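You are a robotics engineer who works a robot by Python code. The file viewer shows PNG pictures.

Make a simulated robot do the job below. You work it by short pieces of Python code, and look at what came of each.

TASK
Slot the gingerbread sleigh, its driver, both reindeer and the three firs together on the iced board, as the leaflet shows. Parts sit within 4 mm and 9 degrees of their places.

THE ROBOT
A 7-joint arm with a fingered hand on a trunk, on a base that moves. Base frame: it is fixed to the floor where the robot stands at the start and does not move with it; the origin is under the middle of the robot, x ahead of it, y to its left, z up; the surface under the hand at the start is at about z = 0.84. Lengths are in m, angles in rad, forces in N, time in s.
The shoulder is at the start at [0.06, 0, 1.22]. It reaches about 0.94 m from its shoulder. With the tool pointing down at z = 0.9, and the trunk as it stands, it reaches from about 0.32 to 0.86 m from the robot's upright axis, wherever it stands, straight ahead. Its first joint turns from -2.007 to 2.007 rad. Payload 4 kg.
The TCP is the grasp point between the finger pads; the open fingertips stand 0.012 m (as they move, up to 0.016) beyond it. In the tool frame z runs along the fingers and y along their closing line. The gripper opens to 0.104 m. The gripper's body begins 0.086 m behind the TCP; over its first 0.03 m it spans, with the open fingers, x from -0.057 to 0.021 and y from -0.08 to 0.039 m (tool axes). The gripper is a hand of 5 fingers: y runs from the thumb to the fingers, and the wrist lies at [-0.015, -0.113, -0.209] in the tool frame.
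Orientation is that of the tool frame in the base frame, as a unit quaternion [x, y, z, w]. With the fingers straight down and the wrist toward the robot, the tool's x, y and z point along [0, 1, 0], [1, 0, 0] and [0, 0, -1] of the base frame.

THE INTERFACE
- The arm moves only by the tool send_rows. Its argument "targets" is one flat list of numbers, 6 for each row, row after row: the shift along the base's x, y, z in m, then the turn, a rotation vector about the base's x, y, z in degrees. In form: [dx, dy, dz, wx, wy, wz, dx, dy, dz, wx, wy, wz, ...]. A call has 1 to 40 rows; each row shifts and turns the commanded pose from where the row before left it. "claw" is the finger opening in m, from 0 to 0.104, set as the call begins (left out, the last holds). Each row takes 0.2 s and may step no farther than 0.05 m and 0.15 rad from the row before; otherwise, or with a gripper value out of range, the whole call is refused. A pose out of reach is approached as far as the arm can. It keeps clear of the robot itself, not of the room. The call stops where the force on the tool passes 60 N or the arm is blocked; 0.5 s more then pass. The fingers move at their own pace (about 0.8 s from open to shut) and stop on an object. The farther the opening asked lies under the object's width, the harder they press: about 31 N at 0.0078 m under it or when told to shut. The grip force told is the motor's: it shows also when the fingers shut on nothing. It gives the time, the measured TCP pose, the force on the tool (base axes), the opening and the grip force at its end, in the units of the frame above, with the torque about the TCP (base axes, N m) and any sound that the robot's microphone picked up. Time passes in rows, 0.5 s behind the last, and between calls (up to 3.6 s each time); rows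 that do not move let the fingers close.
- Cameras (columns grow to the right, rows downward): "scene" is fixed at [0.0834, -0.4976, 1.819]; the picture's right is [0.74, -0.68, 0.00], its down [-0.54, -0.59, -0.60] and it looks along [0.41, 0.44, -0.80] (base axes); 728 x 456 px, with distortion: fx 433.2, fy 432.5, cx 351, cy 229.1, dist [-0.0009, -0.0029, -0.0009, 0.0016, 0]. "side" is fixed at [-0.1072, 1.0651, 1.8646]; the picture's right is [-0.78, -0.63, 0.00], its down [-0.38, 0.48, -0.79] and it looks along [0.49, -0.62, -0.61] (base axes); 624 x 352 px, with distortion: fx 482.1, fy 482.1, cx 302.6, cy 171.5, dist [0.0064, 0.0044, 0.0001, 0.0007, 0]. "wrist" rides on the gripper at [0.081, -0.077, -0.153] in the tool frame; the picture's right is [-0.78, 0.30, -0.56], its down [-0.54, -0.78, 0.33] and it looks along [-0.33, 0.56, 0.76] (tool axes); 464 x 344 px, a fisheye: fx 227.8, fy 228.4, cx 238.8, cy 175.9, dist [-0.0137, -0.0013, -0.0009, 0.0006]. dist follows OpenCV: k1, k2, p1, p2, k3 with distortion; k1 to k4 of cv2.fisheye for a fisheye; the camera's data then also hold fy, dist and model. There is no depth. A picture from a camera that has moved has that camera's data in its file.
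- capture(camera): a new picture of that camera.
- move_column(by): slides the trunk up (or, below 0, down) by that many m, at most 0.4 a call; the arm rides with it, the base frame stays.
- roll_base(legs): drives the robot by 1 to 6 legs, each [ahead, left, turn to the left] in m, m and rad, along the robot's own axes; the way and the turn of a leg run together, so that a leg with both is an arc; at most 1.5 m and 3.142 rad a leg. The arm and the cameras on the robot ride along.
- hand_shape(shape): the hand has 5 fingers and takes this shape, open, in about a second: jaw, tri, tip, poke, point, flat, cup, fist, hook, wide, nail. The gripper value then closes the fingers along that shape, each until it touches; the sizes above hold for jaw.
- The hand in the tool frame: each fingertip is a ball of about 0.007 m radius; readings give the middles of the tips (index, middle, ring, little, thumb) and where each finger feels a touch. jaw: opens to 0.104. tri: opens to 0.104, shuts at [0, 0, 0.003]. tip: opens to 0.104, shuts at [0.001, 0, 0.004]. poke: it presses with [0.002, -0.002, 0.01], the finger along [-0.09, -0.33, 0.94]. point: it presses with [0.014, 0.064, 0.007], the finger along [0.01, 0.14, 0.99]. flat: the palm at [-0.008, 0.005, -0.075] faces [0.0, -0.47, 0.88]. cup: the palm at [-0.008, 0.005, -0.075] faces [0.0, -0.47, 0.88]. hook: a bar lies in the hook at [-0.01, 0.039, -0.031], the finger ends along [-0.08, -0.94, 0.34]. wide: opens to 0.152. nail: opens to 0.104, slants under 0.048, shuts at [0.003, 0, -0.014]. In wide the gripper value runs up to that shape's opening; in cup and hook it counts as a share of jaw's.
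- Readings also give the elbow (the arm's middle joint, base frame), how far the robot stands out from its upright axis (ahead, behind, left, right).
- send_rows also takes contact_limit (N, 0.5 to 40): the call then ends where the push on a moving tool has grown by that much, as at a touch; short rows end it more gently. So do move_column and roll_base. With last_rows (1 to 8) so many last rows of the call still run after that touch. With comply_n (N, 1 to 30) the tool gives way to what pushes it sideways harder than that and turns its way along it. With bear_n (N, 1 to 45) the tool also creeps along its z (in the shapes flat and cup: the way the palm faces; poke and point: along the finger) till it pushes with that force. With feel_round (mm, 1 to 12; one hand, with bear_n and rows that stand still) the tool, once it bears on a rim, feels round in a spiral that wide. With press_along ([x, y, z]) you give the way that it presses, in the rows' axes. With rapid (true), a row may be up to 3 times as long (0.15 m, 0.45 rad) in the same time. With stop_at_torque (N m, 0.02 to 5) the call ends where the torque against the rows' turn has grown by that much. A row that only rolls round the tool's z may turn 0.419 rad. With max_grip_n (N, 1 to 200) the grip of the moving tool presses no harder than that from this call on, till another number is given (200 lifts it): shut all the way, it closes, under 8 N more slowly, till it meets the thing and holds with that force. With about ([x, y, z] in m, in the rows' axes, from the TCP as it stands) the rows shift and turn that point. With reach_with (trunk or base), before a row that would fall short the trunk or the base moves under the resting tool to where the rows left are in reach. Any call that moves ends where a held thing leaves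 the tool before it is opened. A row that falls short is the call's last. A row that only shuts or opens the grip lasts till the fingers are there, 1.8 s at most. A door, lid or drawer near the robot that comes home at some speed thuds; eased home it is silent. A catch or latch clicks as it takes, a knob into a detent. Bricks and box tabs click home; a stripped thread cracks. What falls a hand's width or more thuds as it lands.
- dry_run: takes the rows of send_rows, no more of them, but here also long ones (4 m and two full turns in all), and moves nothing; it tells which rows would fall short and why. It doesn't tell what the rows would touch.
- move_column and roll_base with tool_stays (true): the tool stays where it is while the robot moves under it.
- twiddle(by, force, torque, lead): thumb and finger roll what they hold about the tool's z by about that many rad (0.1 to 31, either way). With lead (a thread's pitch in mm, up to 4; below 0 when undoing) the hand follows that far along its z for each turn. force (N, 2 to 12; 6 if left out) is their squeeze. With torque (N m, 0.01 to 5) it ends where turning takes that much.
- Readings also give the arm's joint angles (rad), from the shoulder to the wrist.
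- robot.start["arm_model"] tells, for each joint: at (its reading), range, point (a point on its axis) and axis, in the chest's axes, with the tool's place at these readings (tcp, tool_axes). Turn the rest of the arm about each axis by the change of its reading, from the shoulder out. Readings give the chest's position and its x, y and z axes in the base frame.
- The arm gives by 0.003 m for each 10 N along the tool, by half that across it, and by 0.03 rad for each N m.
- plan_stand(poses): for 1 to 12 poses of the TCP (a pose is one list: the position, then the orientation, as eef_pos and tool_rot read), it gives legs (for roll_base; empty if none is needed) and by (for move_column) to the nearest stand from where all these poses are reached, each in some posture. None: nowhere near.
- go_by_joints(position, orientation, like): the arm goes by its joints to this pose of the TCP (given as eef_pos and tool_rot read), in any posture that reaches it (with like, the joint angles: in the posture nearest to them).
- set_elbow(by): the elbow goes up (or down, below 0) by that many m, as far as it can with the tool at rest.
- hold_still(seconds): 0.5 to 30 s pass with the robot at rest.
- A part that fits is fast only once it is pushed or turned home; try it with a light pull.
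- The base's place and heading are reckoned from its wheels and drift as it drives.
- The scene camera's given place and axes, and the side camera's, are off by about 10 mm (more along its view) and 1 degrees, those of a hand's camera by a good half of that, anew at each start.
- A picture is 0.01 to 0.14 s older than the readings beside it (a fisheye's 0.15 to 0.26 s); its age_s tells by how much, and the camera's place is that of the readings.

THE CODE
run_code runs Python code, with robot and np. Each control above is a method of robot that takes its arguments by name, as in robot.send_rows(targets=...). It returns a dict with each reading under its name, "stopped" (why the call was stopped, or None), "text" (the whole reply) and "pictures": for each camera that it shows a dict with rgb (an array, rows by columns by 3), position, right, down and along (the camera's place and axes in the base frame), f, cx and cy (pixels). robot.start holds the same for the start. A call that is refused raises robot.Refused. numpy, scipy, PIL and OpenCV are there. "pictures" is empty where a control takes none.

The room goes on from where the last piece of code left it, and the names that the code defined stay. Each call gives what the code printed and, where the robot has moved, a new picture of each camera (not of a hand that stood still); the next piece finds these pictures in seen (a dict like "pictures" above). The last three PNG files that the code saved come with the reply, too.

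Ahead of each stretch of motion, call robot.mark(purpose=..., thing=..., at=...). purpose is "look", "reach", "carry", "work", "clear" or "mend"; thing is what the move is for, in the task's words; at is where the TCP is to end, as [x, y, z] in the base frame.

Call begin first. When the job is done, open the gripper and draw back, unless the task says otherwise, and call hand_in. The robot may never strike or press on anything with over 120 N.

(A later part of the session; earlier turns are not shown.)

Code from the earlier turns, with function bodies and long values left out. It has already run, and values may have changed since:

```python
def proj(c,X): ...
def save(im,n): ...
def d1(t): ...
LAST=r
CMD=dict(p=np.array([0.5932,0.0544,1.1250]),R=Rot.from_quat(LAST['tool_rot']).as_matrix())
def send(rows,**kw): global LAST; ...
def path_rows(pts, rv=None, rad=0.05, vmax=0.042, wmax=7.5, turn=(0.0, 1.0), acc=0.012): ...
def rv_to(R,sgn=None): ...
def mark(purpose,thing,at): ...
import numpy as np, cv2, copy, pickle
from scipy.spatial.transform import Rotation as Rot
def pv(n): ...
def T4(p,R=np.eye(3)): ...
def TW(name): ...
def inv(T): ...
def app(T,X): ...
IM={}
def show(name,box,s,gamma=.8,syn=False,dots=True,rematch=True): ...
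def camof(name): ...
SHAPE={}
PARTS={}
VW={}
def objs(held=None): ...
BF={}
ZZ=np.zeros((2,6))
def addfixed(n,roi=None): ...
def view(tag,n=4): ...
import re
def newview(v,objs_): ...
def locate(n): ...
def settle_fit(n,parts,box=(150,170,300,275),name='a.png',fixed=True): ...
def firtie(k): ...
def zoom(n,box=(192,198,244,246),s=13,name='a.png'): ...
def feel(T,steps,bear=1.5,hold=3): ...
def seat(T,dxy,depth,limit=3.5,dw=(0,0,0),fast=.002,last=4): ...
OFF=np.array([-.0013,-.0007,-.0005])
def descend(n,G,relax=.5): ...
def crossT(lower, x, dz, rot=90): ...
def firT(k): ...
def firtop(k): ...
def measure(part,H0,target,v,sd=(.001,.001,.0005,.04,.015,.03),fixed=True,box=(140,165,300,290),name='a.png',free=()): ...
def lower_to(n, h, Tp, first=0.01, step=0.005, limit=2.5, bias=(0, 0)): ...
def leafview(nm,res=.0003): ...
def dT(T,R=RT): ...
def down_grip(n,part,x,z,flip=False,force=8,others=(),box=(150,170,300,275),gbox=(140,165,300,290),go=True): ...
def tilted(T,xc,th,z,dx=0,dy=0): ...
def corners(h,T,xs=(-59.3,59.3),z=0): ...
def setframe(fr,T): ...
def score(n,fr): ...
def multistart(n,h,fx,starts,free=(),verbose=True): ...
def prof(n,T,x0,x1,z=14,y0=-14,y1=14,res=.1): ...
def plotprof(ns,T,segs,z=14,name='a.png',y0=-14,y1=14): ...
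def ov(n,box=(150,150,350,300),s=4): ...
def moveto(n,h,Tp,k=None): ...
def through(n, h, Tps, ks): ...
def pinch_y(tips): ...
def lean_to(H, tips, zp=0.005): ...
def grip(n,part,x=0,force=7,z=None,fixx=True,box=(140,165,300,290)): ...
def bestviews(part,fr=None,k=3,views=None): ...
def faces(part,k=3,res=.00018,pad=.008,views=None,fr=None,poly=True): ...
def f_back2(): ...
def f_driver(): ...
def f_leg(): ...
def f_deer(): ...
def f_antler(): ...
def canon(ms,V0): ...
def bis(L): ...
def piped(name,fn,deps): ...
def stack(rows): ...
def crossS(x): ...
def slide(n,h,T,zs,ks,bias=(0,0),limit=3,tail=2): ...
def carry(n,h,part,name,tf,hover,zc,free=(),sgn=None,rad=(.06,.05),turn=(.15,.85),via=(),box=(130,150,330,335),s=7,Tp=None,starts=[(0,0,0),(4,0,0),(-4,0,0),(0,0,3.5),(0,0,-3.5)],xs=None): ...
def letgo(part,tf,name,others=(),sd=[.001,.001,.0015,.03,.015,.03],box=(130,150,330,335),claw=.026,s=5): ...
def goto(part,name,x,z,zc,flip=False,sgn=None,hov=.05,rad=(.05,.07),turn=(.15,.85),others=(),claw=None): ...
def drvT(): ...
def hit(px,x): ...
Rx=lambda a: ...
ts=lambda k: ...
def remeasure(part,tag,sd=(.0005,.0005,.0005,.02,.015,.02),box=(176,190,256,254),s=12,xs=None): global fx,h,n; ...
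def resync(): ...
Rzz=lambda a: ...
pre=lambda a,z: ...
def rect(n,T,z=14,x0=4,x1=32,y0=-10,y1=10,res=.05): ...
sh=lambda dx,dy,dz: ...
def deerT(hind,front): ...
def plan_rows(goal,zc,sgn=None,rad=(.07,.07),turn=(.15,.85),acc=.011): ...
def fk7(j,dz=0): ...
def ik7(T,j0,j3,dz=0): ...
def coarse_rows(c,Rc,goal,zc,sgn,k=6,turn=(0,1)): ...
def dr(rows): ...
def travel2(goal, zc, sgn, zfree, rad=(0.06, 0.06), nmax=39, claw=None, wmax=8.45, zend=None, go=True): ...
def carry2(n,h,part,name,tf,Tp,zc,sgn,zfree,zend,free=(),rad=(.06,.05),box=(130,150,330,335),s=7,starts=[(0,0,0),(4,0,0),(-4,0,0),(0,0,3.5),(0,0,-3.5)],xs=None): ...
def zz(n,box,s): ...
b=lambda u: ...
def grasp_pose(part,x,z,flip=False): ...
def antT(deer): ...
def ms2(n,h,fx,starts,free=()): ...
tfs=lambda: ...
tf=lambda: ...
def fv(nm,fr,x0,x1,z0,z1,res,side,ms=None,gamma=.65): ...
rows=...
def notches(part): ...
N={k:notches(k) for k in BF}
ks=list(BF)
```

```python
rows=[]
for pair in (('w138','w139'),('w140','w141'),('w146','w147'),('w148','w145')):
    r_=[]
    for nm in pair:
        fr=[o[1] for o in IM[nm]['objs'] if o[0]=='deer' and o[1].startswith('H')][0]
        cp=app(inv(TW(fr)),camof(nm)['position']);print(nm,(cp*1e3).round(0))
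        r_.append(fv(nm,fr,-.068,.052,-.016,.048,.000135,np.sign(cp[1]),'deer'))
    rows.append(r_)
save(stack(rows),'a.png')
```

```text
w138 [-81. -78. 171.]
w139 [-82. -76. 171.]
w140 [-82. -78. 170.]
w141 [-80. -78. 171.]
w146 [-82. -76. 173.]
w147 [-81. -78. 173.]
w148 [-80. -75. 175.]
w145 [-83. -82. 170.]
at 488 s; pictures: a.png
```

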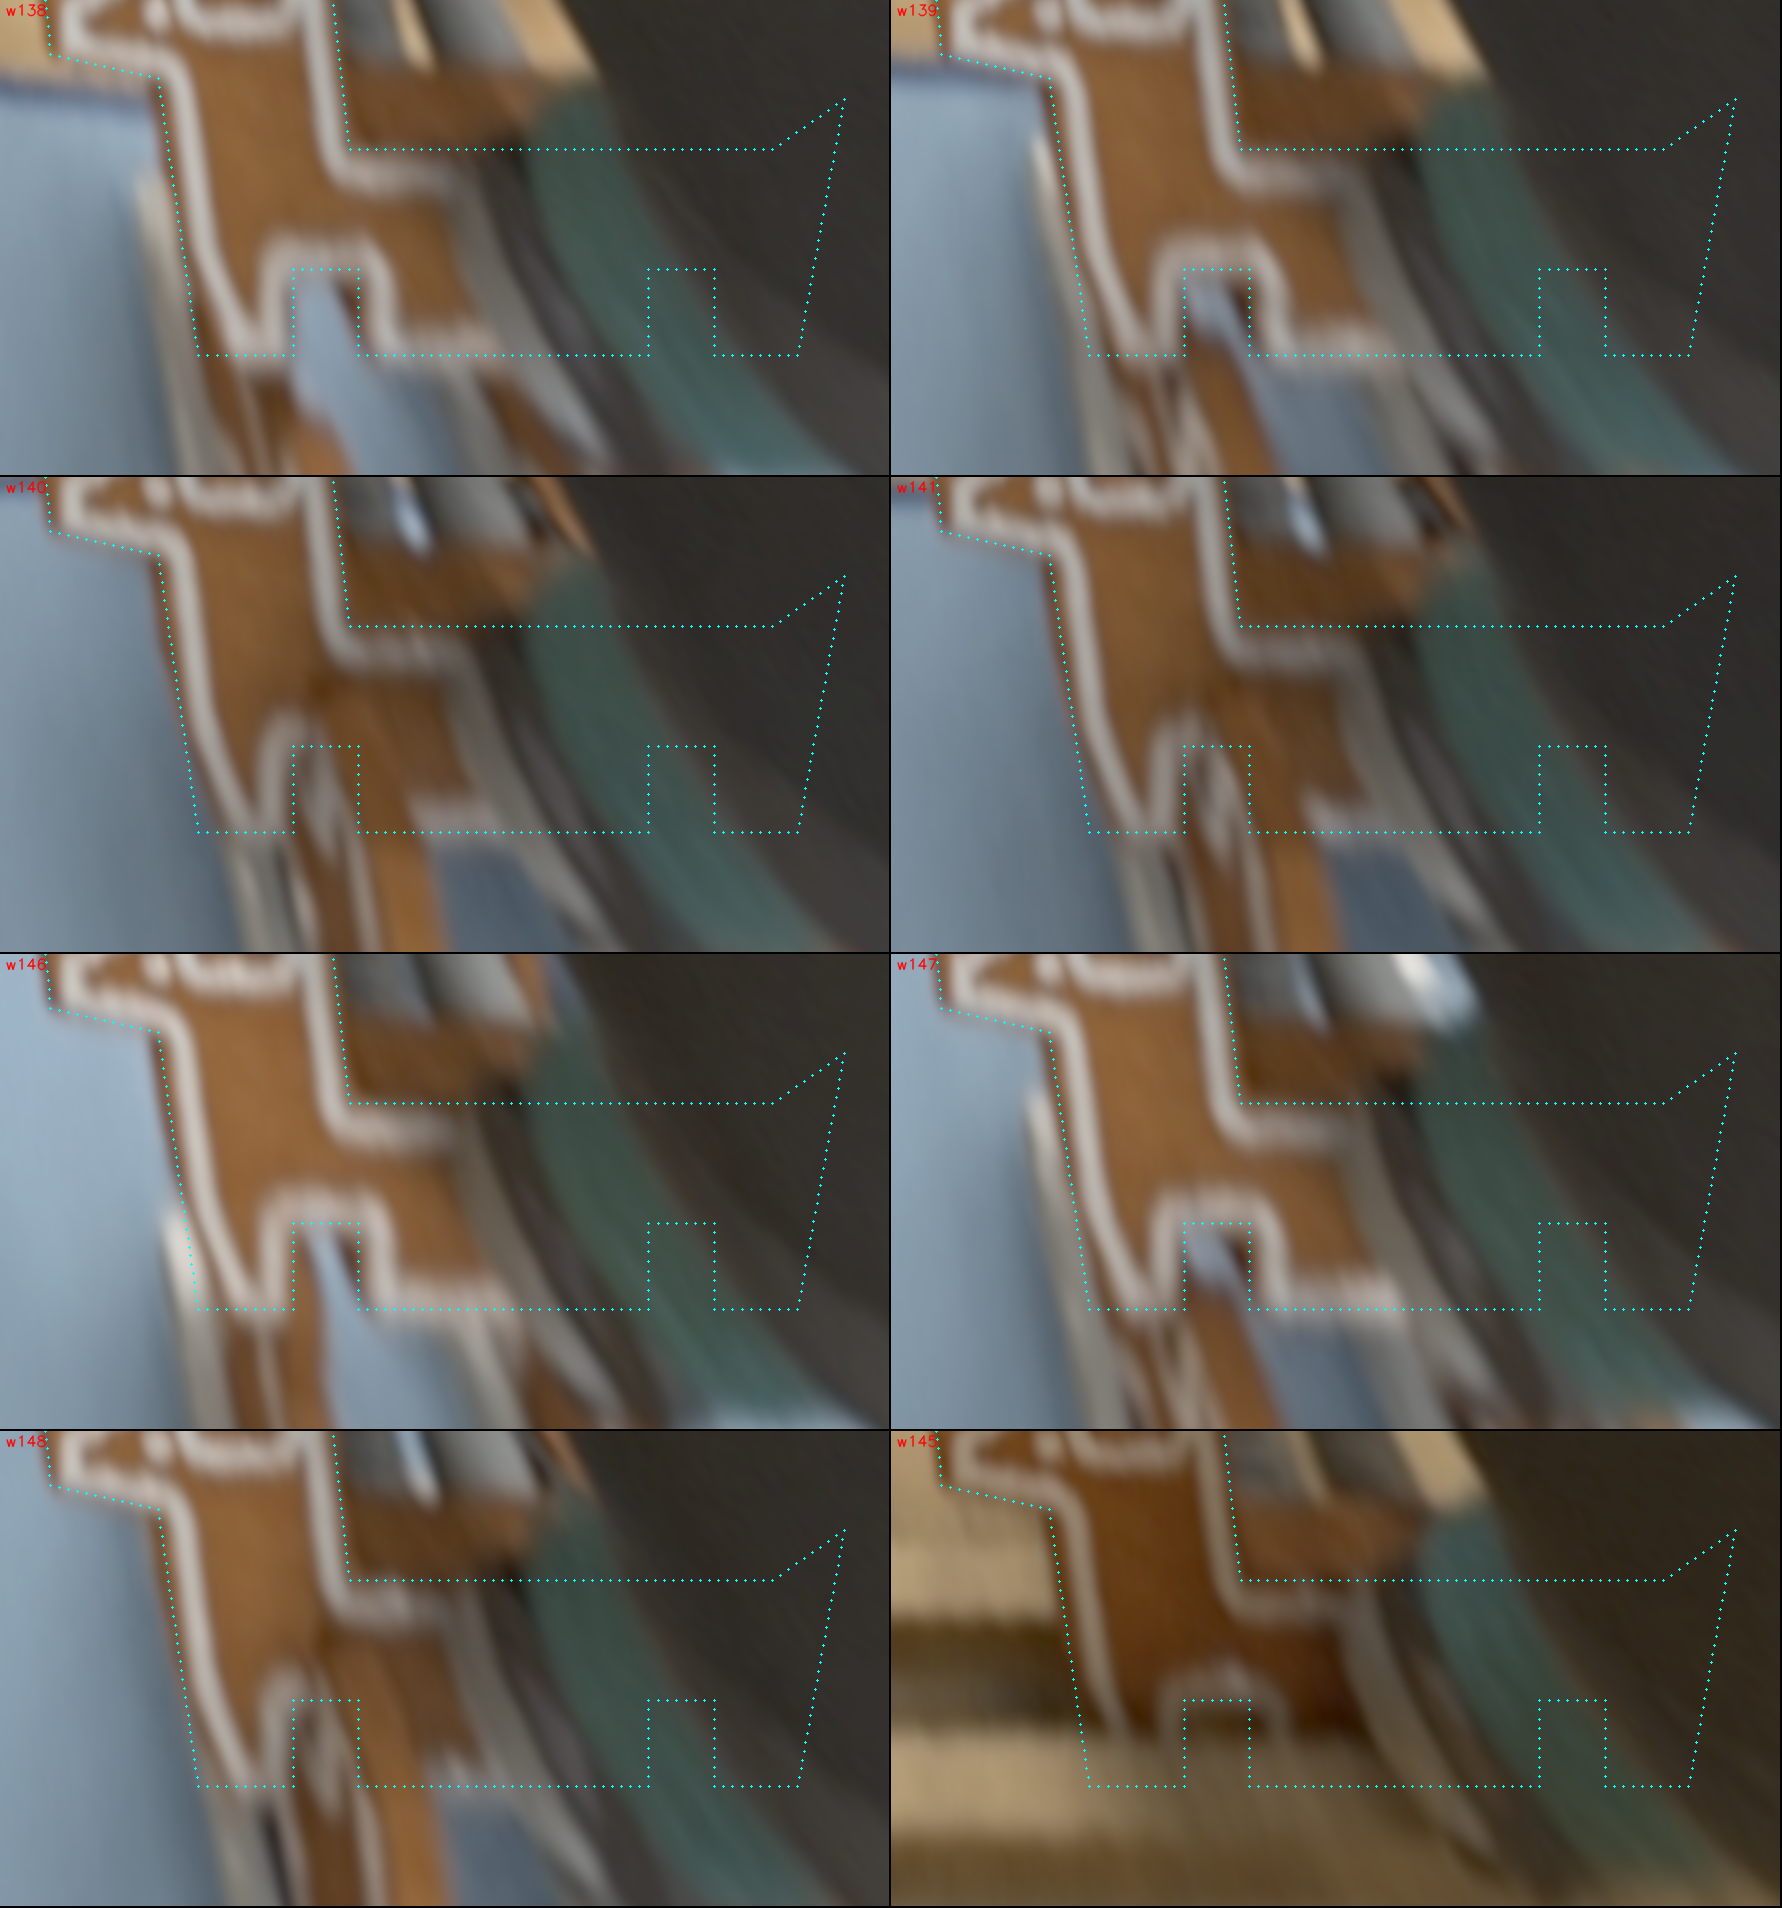

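```python
R0=np.array([[0,1,0],[1,0,0],[0,0,-1.]]).T
def endpose(p,yaw,pitch): return T4(p,Rot.from_euler('z',yaw,degrees=True).as_matrix()@Rot.from_euler('y',-pitch,degrees=True).as_matrix()@R0)
for p_,yaw,pit in (([.53,.50,1.02],5,25),([.54,.47,1.03],15,25),([.53,.48,1.02],10,30)):
    G=endpose(p_,yaw,pit);c=CMD['p'].copy();g=G[:3,3]-OFF
    rows=path_rows([np.r_[c[:2],1.04],g],rv_to(G[:3,:3],None),rad=[.045],acc=.009,turn=(.25,.95))
    cam=app(G,[.081,-.077,-.153]);print(len(rows),'cam',cam.round(3),'wrist',app(G,[-.015,-.113,-.209]).round(3))
    for k in ('deerA','deerB'):
        d=app(TW(BF[k]),[0,0,.02])-cam;print('  ',k,np.linalg.norm(d).round(3),np.degrees(np.arctan2(-d[2],np.hypot(d[0],d[1]))).round(0),(G[:3,:3].T@d/np.linalg.norm(d)).round(2))
    print(d1(robot.dry_run(targets=[float(x) for x in rows.ravel()])['text'])[:400])
```

```text
20 cam [0.389 0.569 1.126] wrist [0.341 0.468 1.162]
   deerA 0.47 28.0 [-0.35  0.54  0.77]
   deerB 0.399 34.0 [-0.18  0.5   0.85]
every row is in reach
18 cam [0.389 0.513 1.136] wrist [0.36  0.406 1.172]
   deerA 0.463 30.0 [-0.38  0.5   0.78]
   deerB 0.402 35.0 [-0.18  0.48  0.86]
every row is in reach
20 cam [0.375 0.535 1.114] wrist [0.333 0.43  1.144]
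   deerA 0.468 27.0 [-0.35  0.49  0.8 ]
   deerB 0.402 31.0 [-0.17  0.47  0.87]
every row is in reach
at 488 s; pictures: scene, wrist, side
```

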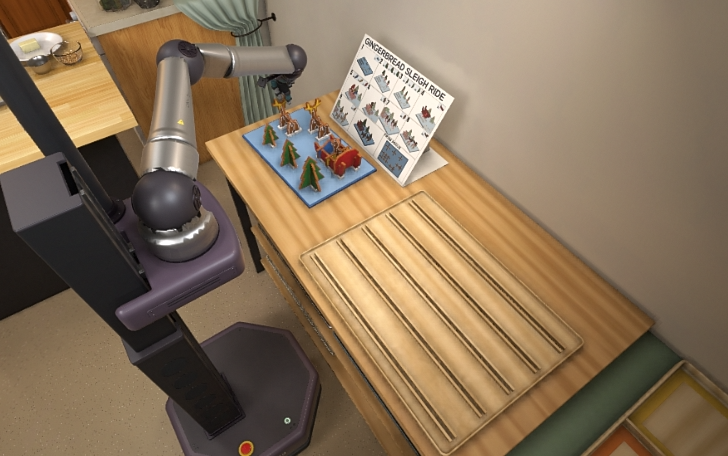

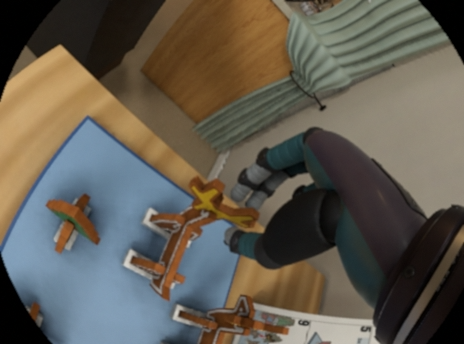

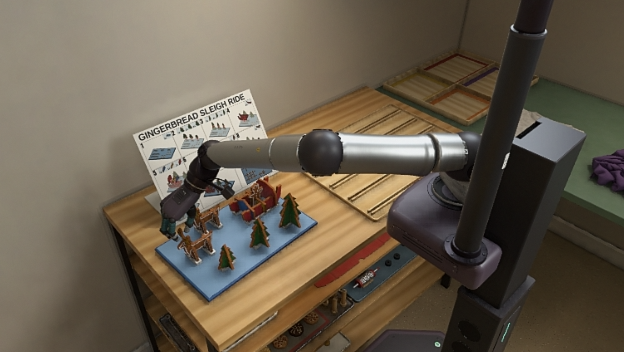

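```python
G=endpose([.53,.43,1.025],4,22);c=CMD['p'].copy();g=G[:3,3]-OFF
rows=path_rows([np.r_[c[:2],1.055],g],rv_to(G[:3,:3],None),rad=[.05],acc=.009,turn=(.2,.97))
P_=c+np.cumsum(rows[:,:3],0);print(len(rows));print(P_.round(3)[:10].tolist())
rows=np.vstack([rows,ZZ])
d=d1(robot.dry_run(targets=[float(x) for x in rows.ravel()])['text']);print(d[:300])
if d.startswith('every row'):
    mark('clear','second antlers',G[:3,3])
    r=send(rows,claw=.04)
    print(r['elbow'])
```

```text
19
[[0.739, 0.56, 0.955], [0.739, 0.56, 0.962], [0.739, 0.56, 0.974], [0.739, 0.56, 0.991], [0.739, 0.56, 1.013], [0.733, 0.556, 1.035], [0.718, 0.547, 1.048], [0.698, 0.535, 1.049], [0.679, 0.523, 1.046], [0.66, 0.511, 1.044]]
every row is in reach
t 493.5 stop None p [0.5313 0.4298 1.0253] meas-cmd mm [ 0.  -0.9 -0.2] deg [-0.24 -0.04  0.66] F [0.8, 0.0, 0.8] T [0.0, -0.01, 0.03] gap 0.0376 grip 0.0
    mean force: [-0.48, -0.32, 0.04]
    fingertips: [[0.0089, 0.0266, 0.0045], [-0.0081, 0.0265, 0.004], [-0.0243, -0.0073, -0.0551], [-0.0362, -0.0088, -0.0613], [0.0002, -0.0276, 0.0029]]
    joint angles: [-0.354, 0.887, 0.913, 2.201, -2.171, 1.377, 2.463]
    joints allow a turn about the tool's z of: [0.873, -4.538]
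[0.4469, 0.1909, 1.4436]
at 494 s; pictures: scene, wrist, side
```

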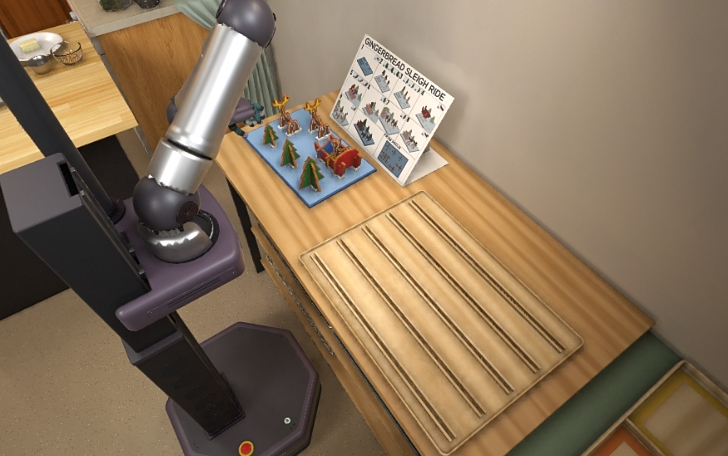

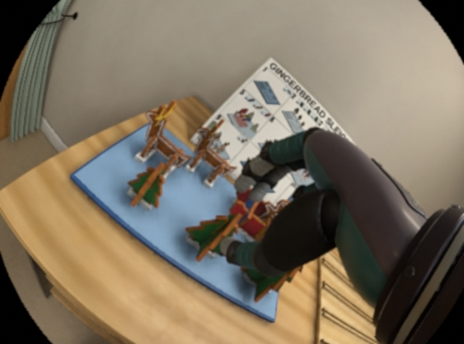

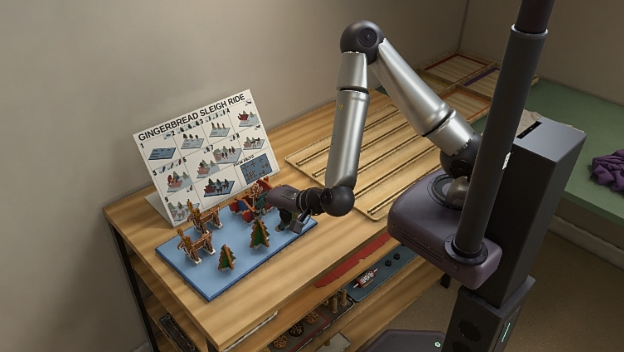

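```python
v=view('final',8);n=newview(v,objs());locate(n)
before={k:TW(BF[k]).copy() for k in BF}
settle_fit(n,['deerA','deerB','ant1','ant2','leg1','leg2','leg3','leg4'],box=(110,85,260,215),name='a.png')
for k in BF:
    T=inv(TW('board'))@TW(BF[k]);print(k,(T[:3,3]*1e3).round(1),np.degrees(Rot.from_matrix(T[:3,:3]).as_euler('zyx')).round(1))
N={k:notches(k) for k in BF}
for i,a in enumerate(ks):
    for b_ in ks[i+1:]:
        for p_ in N[a]:
            for q_ in N[b_]:
                if np.linalg.norm(p_-q_)<.008: print(a,b_,((q_-p_)*1e3).round(1))
print([k for k in IM if k.startswith(n)])
def big(nm,box,s):
    I=camof(nm)['rgb'];x0,y0,x1,y1=box;I=cv2.resize(np.ascontiguousarray(I[y0:y1,x0:x1]).astype(np.float32),None,fx=s,fy=s,interpolation=cv2.INTER_LANCZOS4)
    return (255*np.clip(I/255,0,1)**.8).astype(np.uint8)
save(big(n+'scene',(235,30,460,215),7),'b.png');save(big(n+'side',(130,85,330,305),7),'c.png')
```

```text
w167 board:187/0.26 tray:119/0.12 leaf:77/0.13 s_firL:1/1.05 s_firM:11/0.21 s_firS:17/0.30 s_dAh:10/0.22 s_dAf:15/0.27 s_dBh:8/0.41 s_dBf:17/0.27 firLlo:23/0.33 firMlo:40/0.24 firSlo:77/0.38 firLup:52/0.72 firMup:85/0.36 firSup:83/0.43 sleigh:35/0.40 sleigh:2/0.25 seat:4/0.18 dash:36/0.27 driver:44/0.23 leg:19/0.33 leg:12/0.23 leg:13/0.45 leg:28/0.31 deer:84/0.28 deer:130/0.22 antler:23/0.36 antler:52/0.20
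true-cmd (array([ 1.16, -1.61,  0.99]), array([-0.2 , -0.04,  0.6 ]))
BdeerA [ 0.7  0.8 -1.7 -2.2 10.1  8.1] +- [ 0.2  0.4  0.2 11.1  6.   8.1]
BdeerB [ -1.2   0.2  -2.3   3.8 -11.2  -8.1] +- [0.2 0.3 0.3 8.3 4.9 6.5]
Bant1 [ -0.7  -0.7  -1.2 -35.1  -8.4  -3.8] +- [ 0.7  0.5  0.4 15.8 16.3  8.4]
Bant2 [-0.2 -1.  -0.5 -5.9 -1.8 -6.1] +- [ 0.5  0.3  0.3  8.9 12.3  6.3]
Bleg1 [-0.4 -0.7  0.4  3.5 -5.3 -3.4] +- [ 0.5  0.6  0.5 12.4 12.2 21.5]
Bleg2 [-0.  -0.2  0.5 11.6  0.5  6.5] +- [ 0.4  0.6  0.8 13.8 13.  23. ]
Bleg3 [ 0.4  0.1  0.6 18.5  1.5 10.7] +- [ 0.5  0.5  0.5 13.3 12.  18.3]
Bleg4 [  0.3   1.4   0.5  31.1   2.9 -24.5] +- [ 0.5  0.4  0.6  9.8 13.1 17.4]
firLlo [ -74.7 -139.9    4.9] [90.2  0.2  0.2]
firMlo [-74.7 -20.    4.5] [89.8  0.4 -0.5]
firSlo [-75.1 100.5   5.2] [90.1 -0.4  0.3]
firLup [ -75.1 -140.1   17. ] [178.    0.2   0.4]
firMup [-74.4 -19.6  17.3] [-177.9   -0.2    0.7]
firSup [-74.9  99.9  18. ] [176.9  -0.4  -0.1]
slA [  16.1 -110.1    5.6] [-89.8  -0.6   0. ]
slB [  75.2 -110.5    5.4] [-90.4   0.2  -0.1]
seat [  45.7 -110.    21.8] [-179.7   -0.6    2.4]
dash [ 45.2 -65.   21.6] [179.5   0.2   0.9]
back [  46.3 -154.9   20.8] [180.   -0.4   0.6]
driver [  45.5 -110.8   27.6] [90.5 -0.5  0. ]
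leg1 [85.6 21.9  5.4] [179.8   0.3  -0.2]
leg2 [85.3 69.3  5.5] [-179.6   -0.    -0.7]
leg3 [ 14.8 100.8   5.6] [-179.4   -0.1   -1.1]
leg4 [ 15.  147.6   5.5] [178.6  -0.1  -1.8]
deerA [86.6 45.1 31.5] [-89.6   0.1   0.6]
deerB [ 14.6 124.9  32. ] [-91.1  -0.2  -0.6]
ant1 [86.4 82.1 71.7] [179.8   0.2   2. ]
ant2 [ 14.5 162.   71.7] [178.9   0.2   0. ]
slA seat [-0.1 -0.7  0.9]
slA dash [-0.2  0.2  1.1]
slA back [ 0.4 -0.   0.1]
slB seat [ 0.1 -0.1  1.8]
slB dash [-0.5 -0.   1.2]
slB back [1.1 0.3 0.6]
seat driver [-0.2 -0.   0.5]
leg1 deerA [ 1.  -1.   1.2]
leg2 deerA [ 1.2 -0.7  1.5]
leg3 deerB [-0.7 -0.4  2. ]
leg4 deerB [0.1 0.3 1.5]
deerA ant1 [-0.   1.   0.8]
deerB ant2 [-0.6  0.4  1.2]
['w167', 'w167scene', 'w167side']
at 494 s; pictures: a.png, b.png, c.png
```

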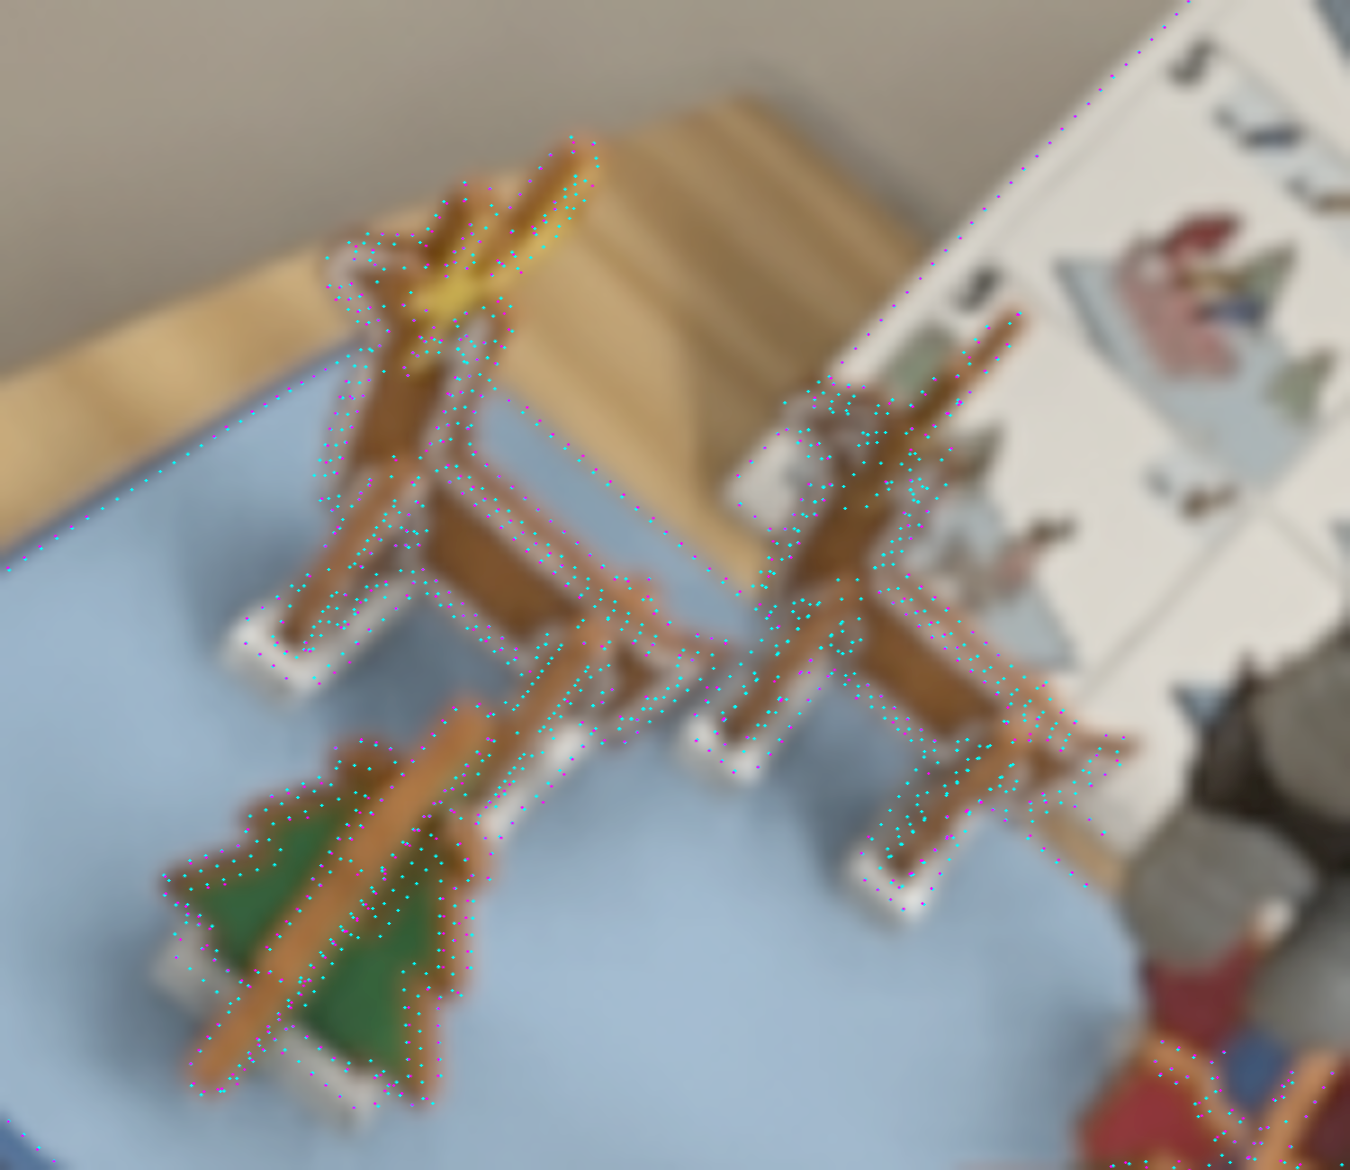

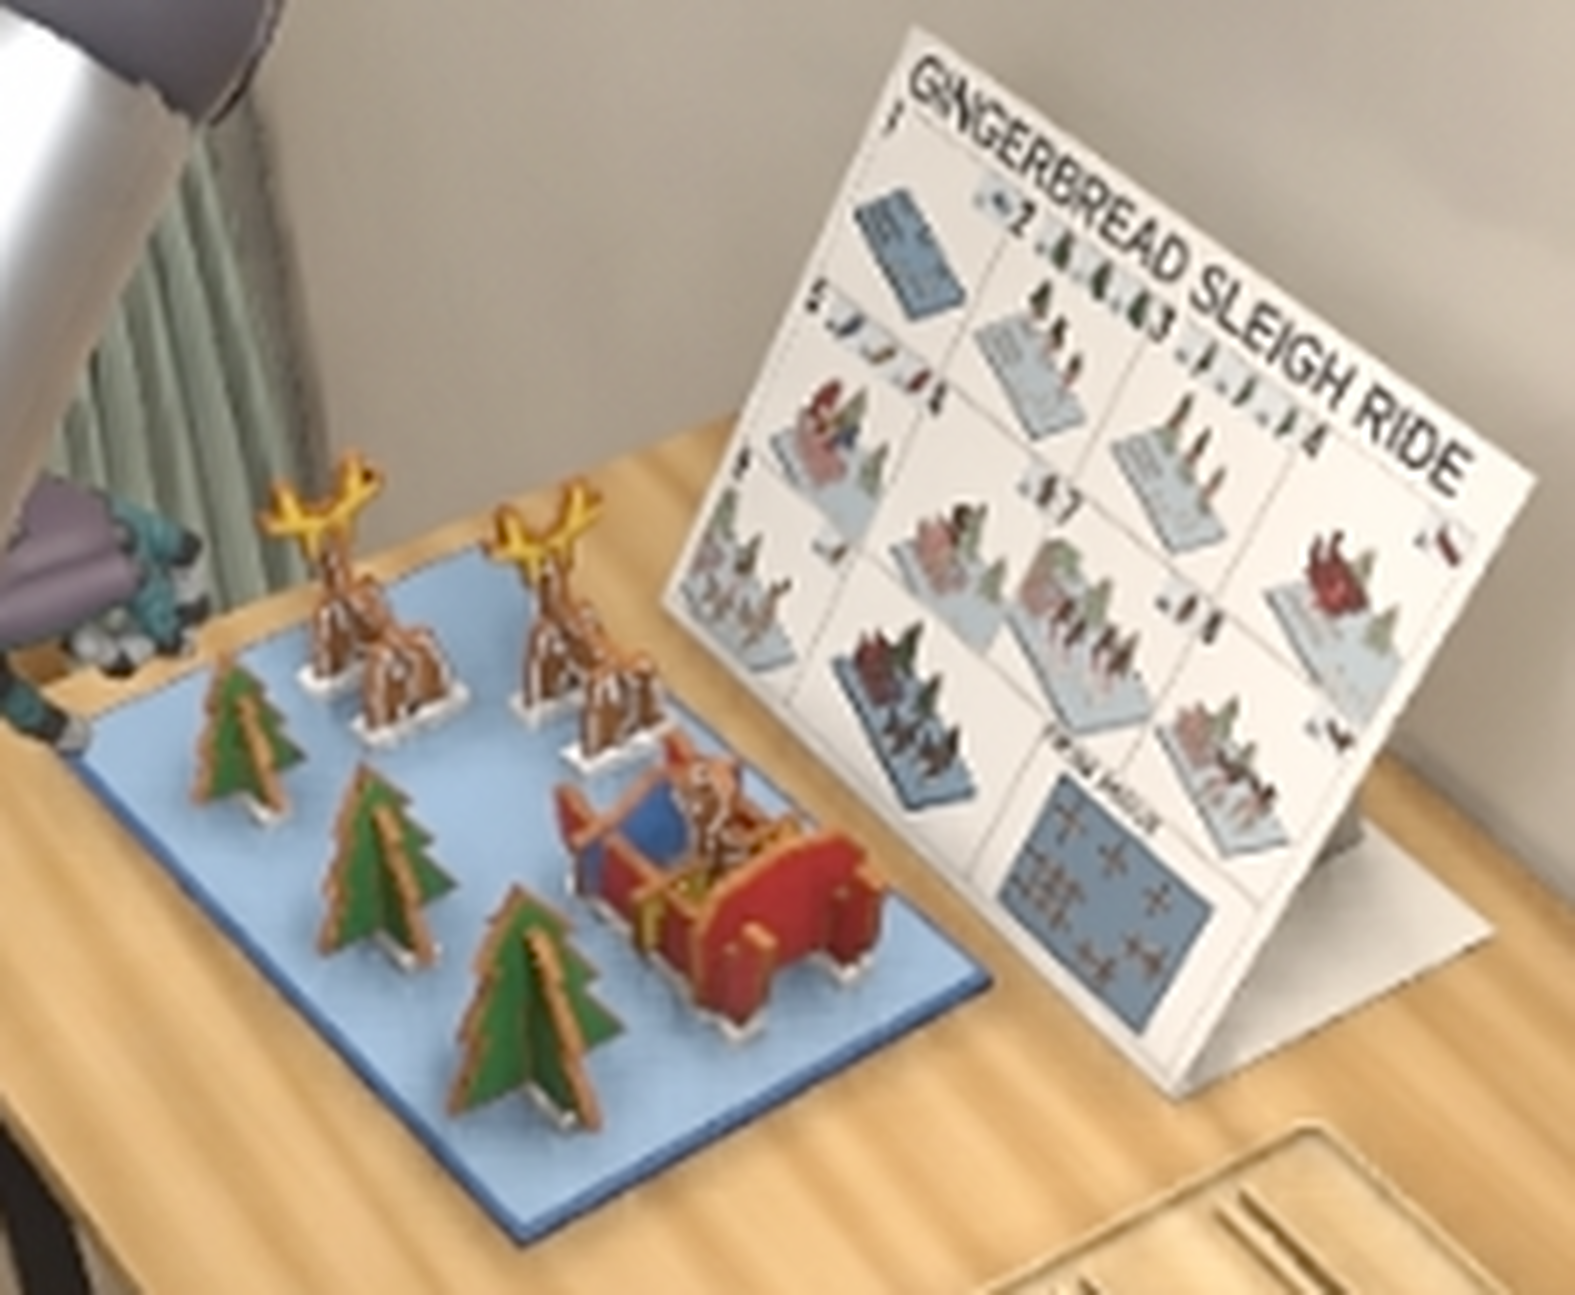

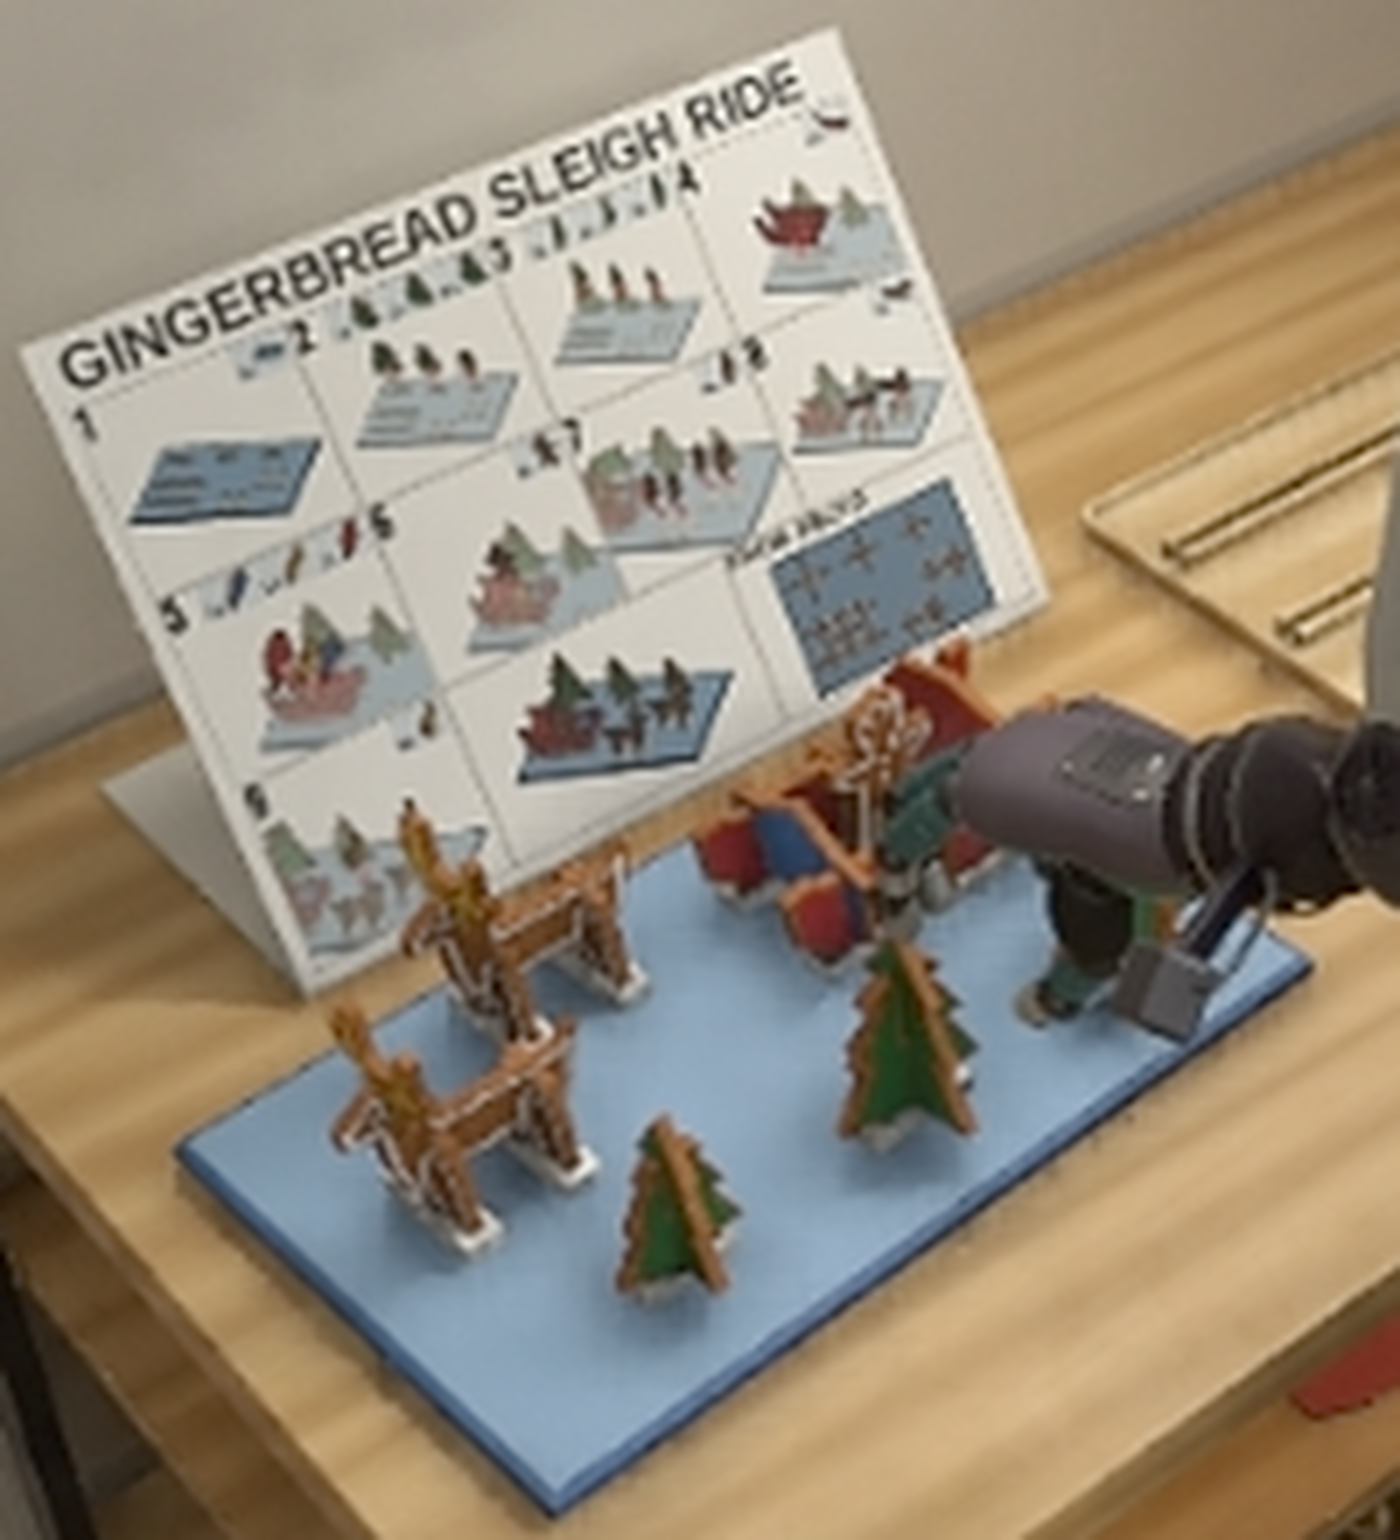

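```python
fx=addfixed(n)
for k in fx: print(k,sorted(set(o[1] for o in IM[k]['objs'])))
old=[k for k in BF if k[:3] in ('fir','slA','slB','sea','das','bac','dri')]
settle_fit(n,old,name=None)
for k in old:
    p_,w_=dT(inv(before[k])@TW(BF[k]),np.eye(3));T=inv(TW('board'))@TW(BF[k]);print(k,p_,w_,'|',(T[:3,3]*1e3).round(1),np.degrees(Rot.from_matrix(T[:3,:3]).as_euler('zyx')).round(1))
save(show(n+'scene',(240,90,385,215),11,gamma=.8,rematch=False),'a.png')
tips=app(TW('t'+n),np.array(LAST['fingertips']));V=np.vstack([app(TW(BF[k]),np.c_[SHAPE[PARTS[k]]()[:,0],np.zeros(len(SHAPE[PARTS[k]]())),SHAPE[PARTS[k]]()[:,1]]) for k in BF])
print('nearest fingertip to a part, m',np.linalg.norm(tips[:,None]-V[None],axis=2).min().round(3))
```

```text
w167scene ['Bant1', 'Bant2', 'Bback', 'Bdash', 'BdeerA', 'BdeerB', 'Bdriver', 'BfirLlo', 'BfirLup', 'BfirMlo', 'BfirMup', 'BfirSlo', 'BfirSup', 'Bleg1', 'Bleg2', 'Bleg3', 'Bleg4', 'Bseat', 'BslA', 'BslB', 'board', 'leaf', 'tray']
w167side ['Bant1', 'Bant2', 'Bback', 'Bdash', 'BdeerA', 'BdeerB', 'Bdriver', 'BfirLlo', 'BfirLup', 'BfirMlo', 'BfirMup', 'BfirSlo', 'BfirSup', 'Bleg1', 'Bleg2', 'Bleg3', 'Bleg4', 'Bseat', 'BslA', 'BslB', 'board', 'leaf', 'tray']
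w167 board:186/0.27 tray:119/0.09 leaf:77/0.13 s_firM:12/0.27 s_firS:19/0.25 s_dAh:11/0.25 s_dAf:15/0.25 s_dBh:8/0.36 s_dBf:16/0.30 firLlo:20/0.18 firMlo:43/0.27 firSlo:74/0.36 firLup:59/0.51 firMup:86/0.23 firSup:83/0.34 sleigh:36/0.21 sleigh:2/0.32 seat:5/0.17 dash:35/0.25 driver:45/0.21 leg:20/0.31 leg:16/0.29 leg:16/0.41 leg:34/0.27 deer:85/0.28 deer:138/0.22 antler:16/0.36 antler:54/0.20
true-cmd (array([ 1.02, -1.94,  1.12]), array([-0.16, -0.04,  0.65]))
BfirLlo [-0.8 -0.3  2.3 -1.7  0.4  7.4] +- [ 0.4  0.5  0.4  5.4  4.  11.5]
BfirMlo [ -0.4  -0.3   1.5   4.9   2.6 -13.2] +- [0.3 0.3 0.5 5.8 3.9 9.1]
BfirSlo [ 0.   0.2  0.9 -1.8 -2.2 -0.7] +- [0.2 0.3 0.3 5.5 3.6 7.5]
BfirLup [  0.9  -0.1   3.5 -15.   15.9   1.6] +- [ 0.3  0.5  0.3  5.3  5.5 14.6]
BfirMup [ 0.3  0.3  2.9 -9.6 17.4 50.3] +- [ 0.3  0.5  0.3  5.3  6.7 14.2]
BfirSup [ -1.   -0.1   2.5  -7.7  -2.8 -26.4] +- [ 0.4  0.4  0.4  5.4  8.9 15.6]
BslA [0.4 0.  2.  2.2 2.1 2.4] +- [0.4 0.4 0.4 8.1 4.1 4.9]
BslB [ 0.4  0.2  0.4 -3.   0.3 -4.3] +- [0.5 0.5 0.5 8.3 4.5 5.6]
Bseat [ 0.  -0.7  0.  12.2 -3.2  1.6] +- [ 0.5  0.6  0.7 23.5  9.5 13.1]
Bdash [ -0.4  -1.    1.2 -15.3  21.4  -8.9] +- [ 0.5  0.5  0.4 11.7 10.2  7.7]
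Bback [ 0.3 -0.7  0.3 -9.4 -0.3 -0.5] +- [ 0.7  0.7  0.7 12.5 13.5 16.4]
Bdriver [ 0.2 -0.1  0.2 -1.3 -7.9 31.9] +- [ 0.5  0.6  0.3 11.6  9.7 16.5]
firLlo [-0.77  0.19 -0.26] [-0.26  0.26  0.23] | [ -74.9 -140.7    4.7] [90.4 -0.1 -0. ]
firMlo [-0.44  0.    0.32] [-0.14 -0.32 -0.59] | [-74.8 -20.4   4.9] [89.2  0.3 -0.1]
firSlo [-0.45  0.03 -0.37] [ 0.25  0.13 -0.17] | [-75.1 100.    4.9] [90.  -0.1  0.1]
firLup [ 0.01 -0.88 -0.58] [-0.53  0.57  2.59] | [ -75.1 -139.2   16.4] [-179.4   -0.4    0.9]
firMup [ 0.33 -0.26 -0.18] [ 0.06 -0.33  1.04] | [-74.7 -19.3  17.1] [-176.8    0.1    0.7]
firSup [-0.47 -0.67 -0.66] [-0.59 -0.4   2.24] | [-74.4 100.6  17.3] [179.1  -0.    0.5]
slA [ 0.17 -1.11  0.96] [-0.51  0.1  -0.06] | [  14.9 -110.2    6.5] [-89.9  -0.1   0.1]
slB [-0.31 -0.16  0.01] [0.03 0.14 0.13] | [  75.1 -110.2    5.4] [-90.2   0.2   0. ]
seat [ 0.93 -0.02 -0.79] [ 3.11 -0.29 -0.02] | [  44.8 -110.    21. ] [-179.7   -0.3   -0.7]
dash [-0.18 -0.04  0.17] [ 0.07  0.56 -0.15] | [ 45.4 -65.   21.8] [179.4  -0.4   0.9]
back [ 0.72 -0.19  0.12] [ 0.04 -0.48 -0.01] | [  45.6 -154.7   20.9] [180.    0.1   0.5]
driver [ 0.23 -0.12 -0.31] [ 0.45 -0.45  1.27] | [  45.6 -110.6   27.3] [91.8 -0.1  0.5]
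nearest fingertip to a part, m 0.101
at 494 s; pictures: a.png
```

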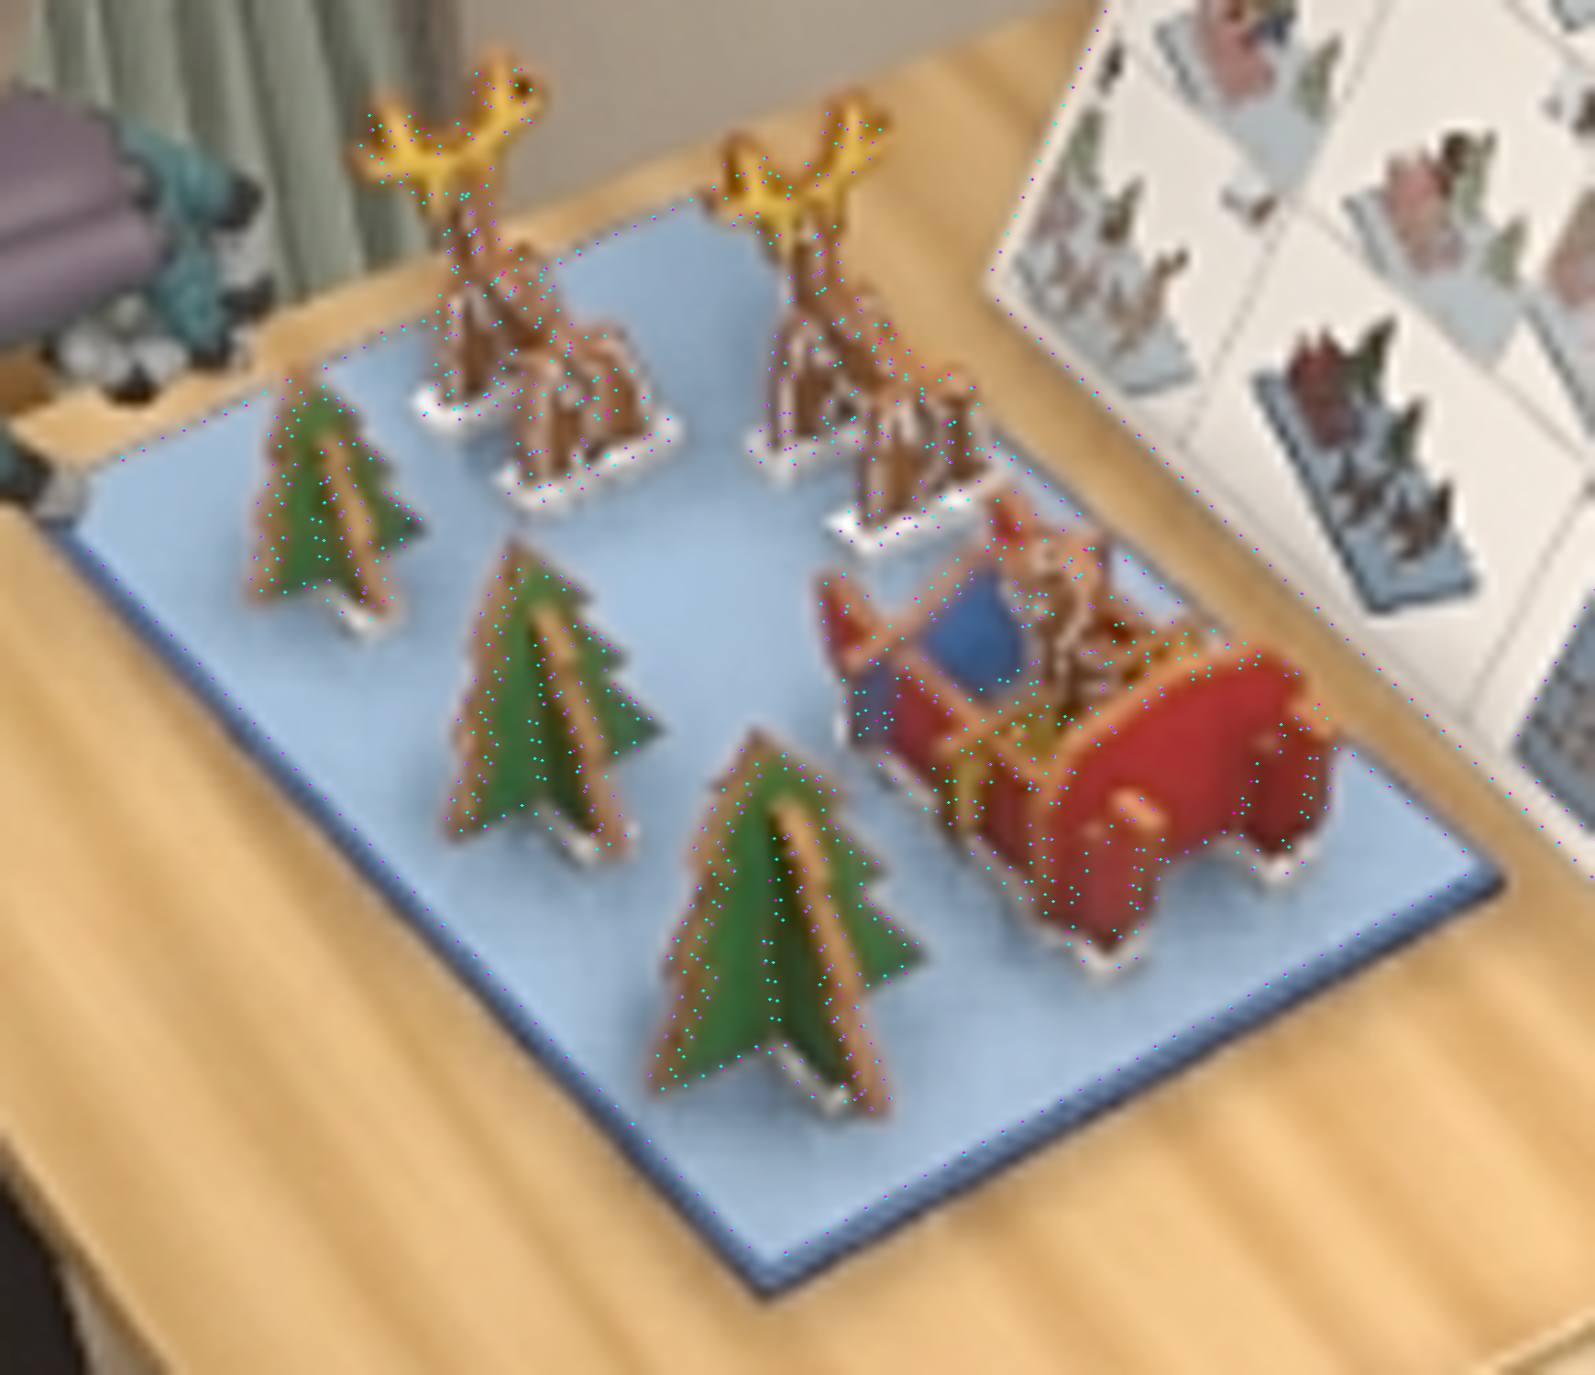

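Request:
hand_in()

```text
Handed in.
```

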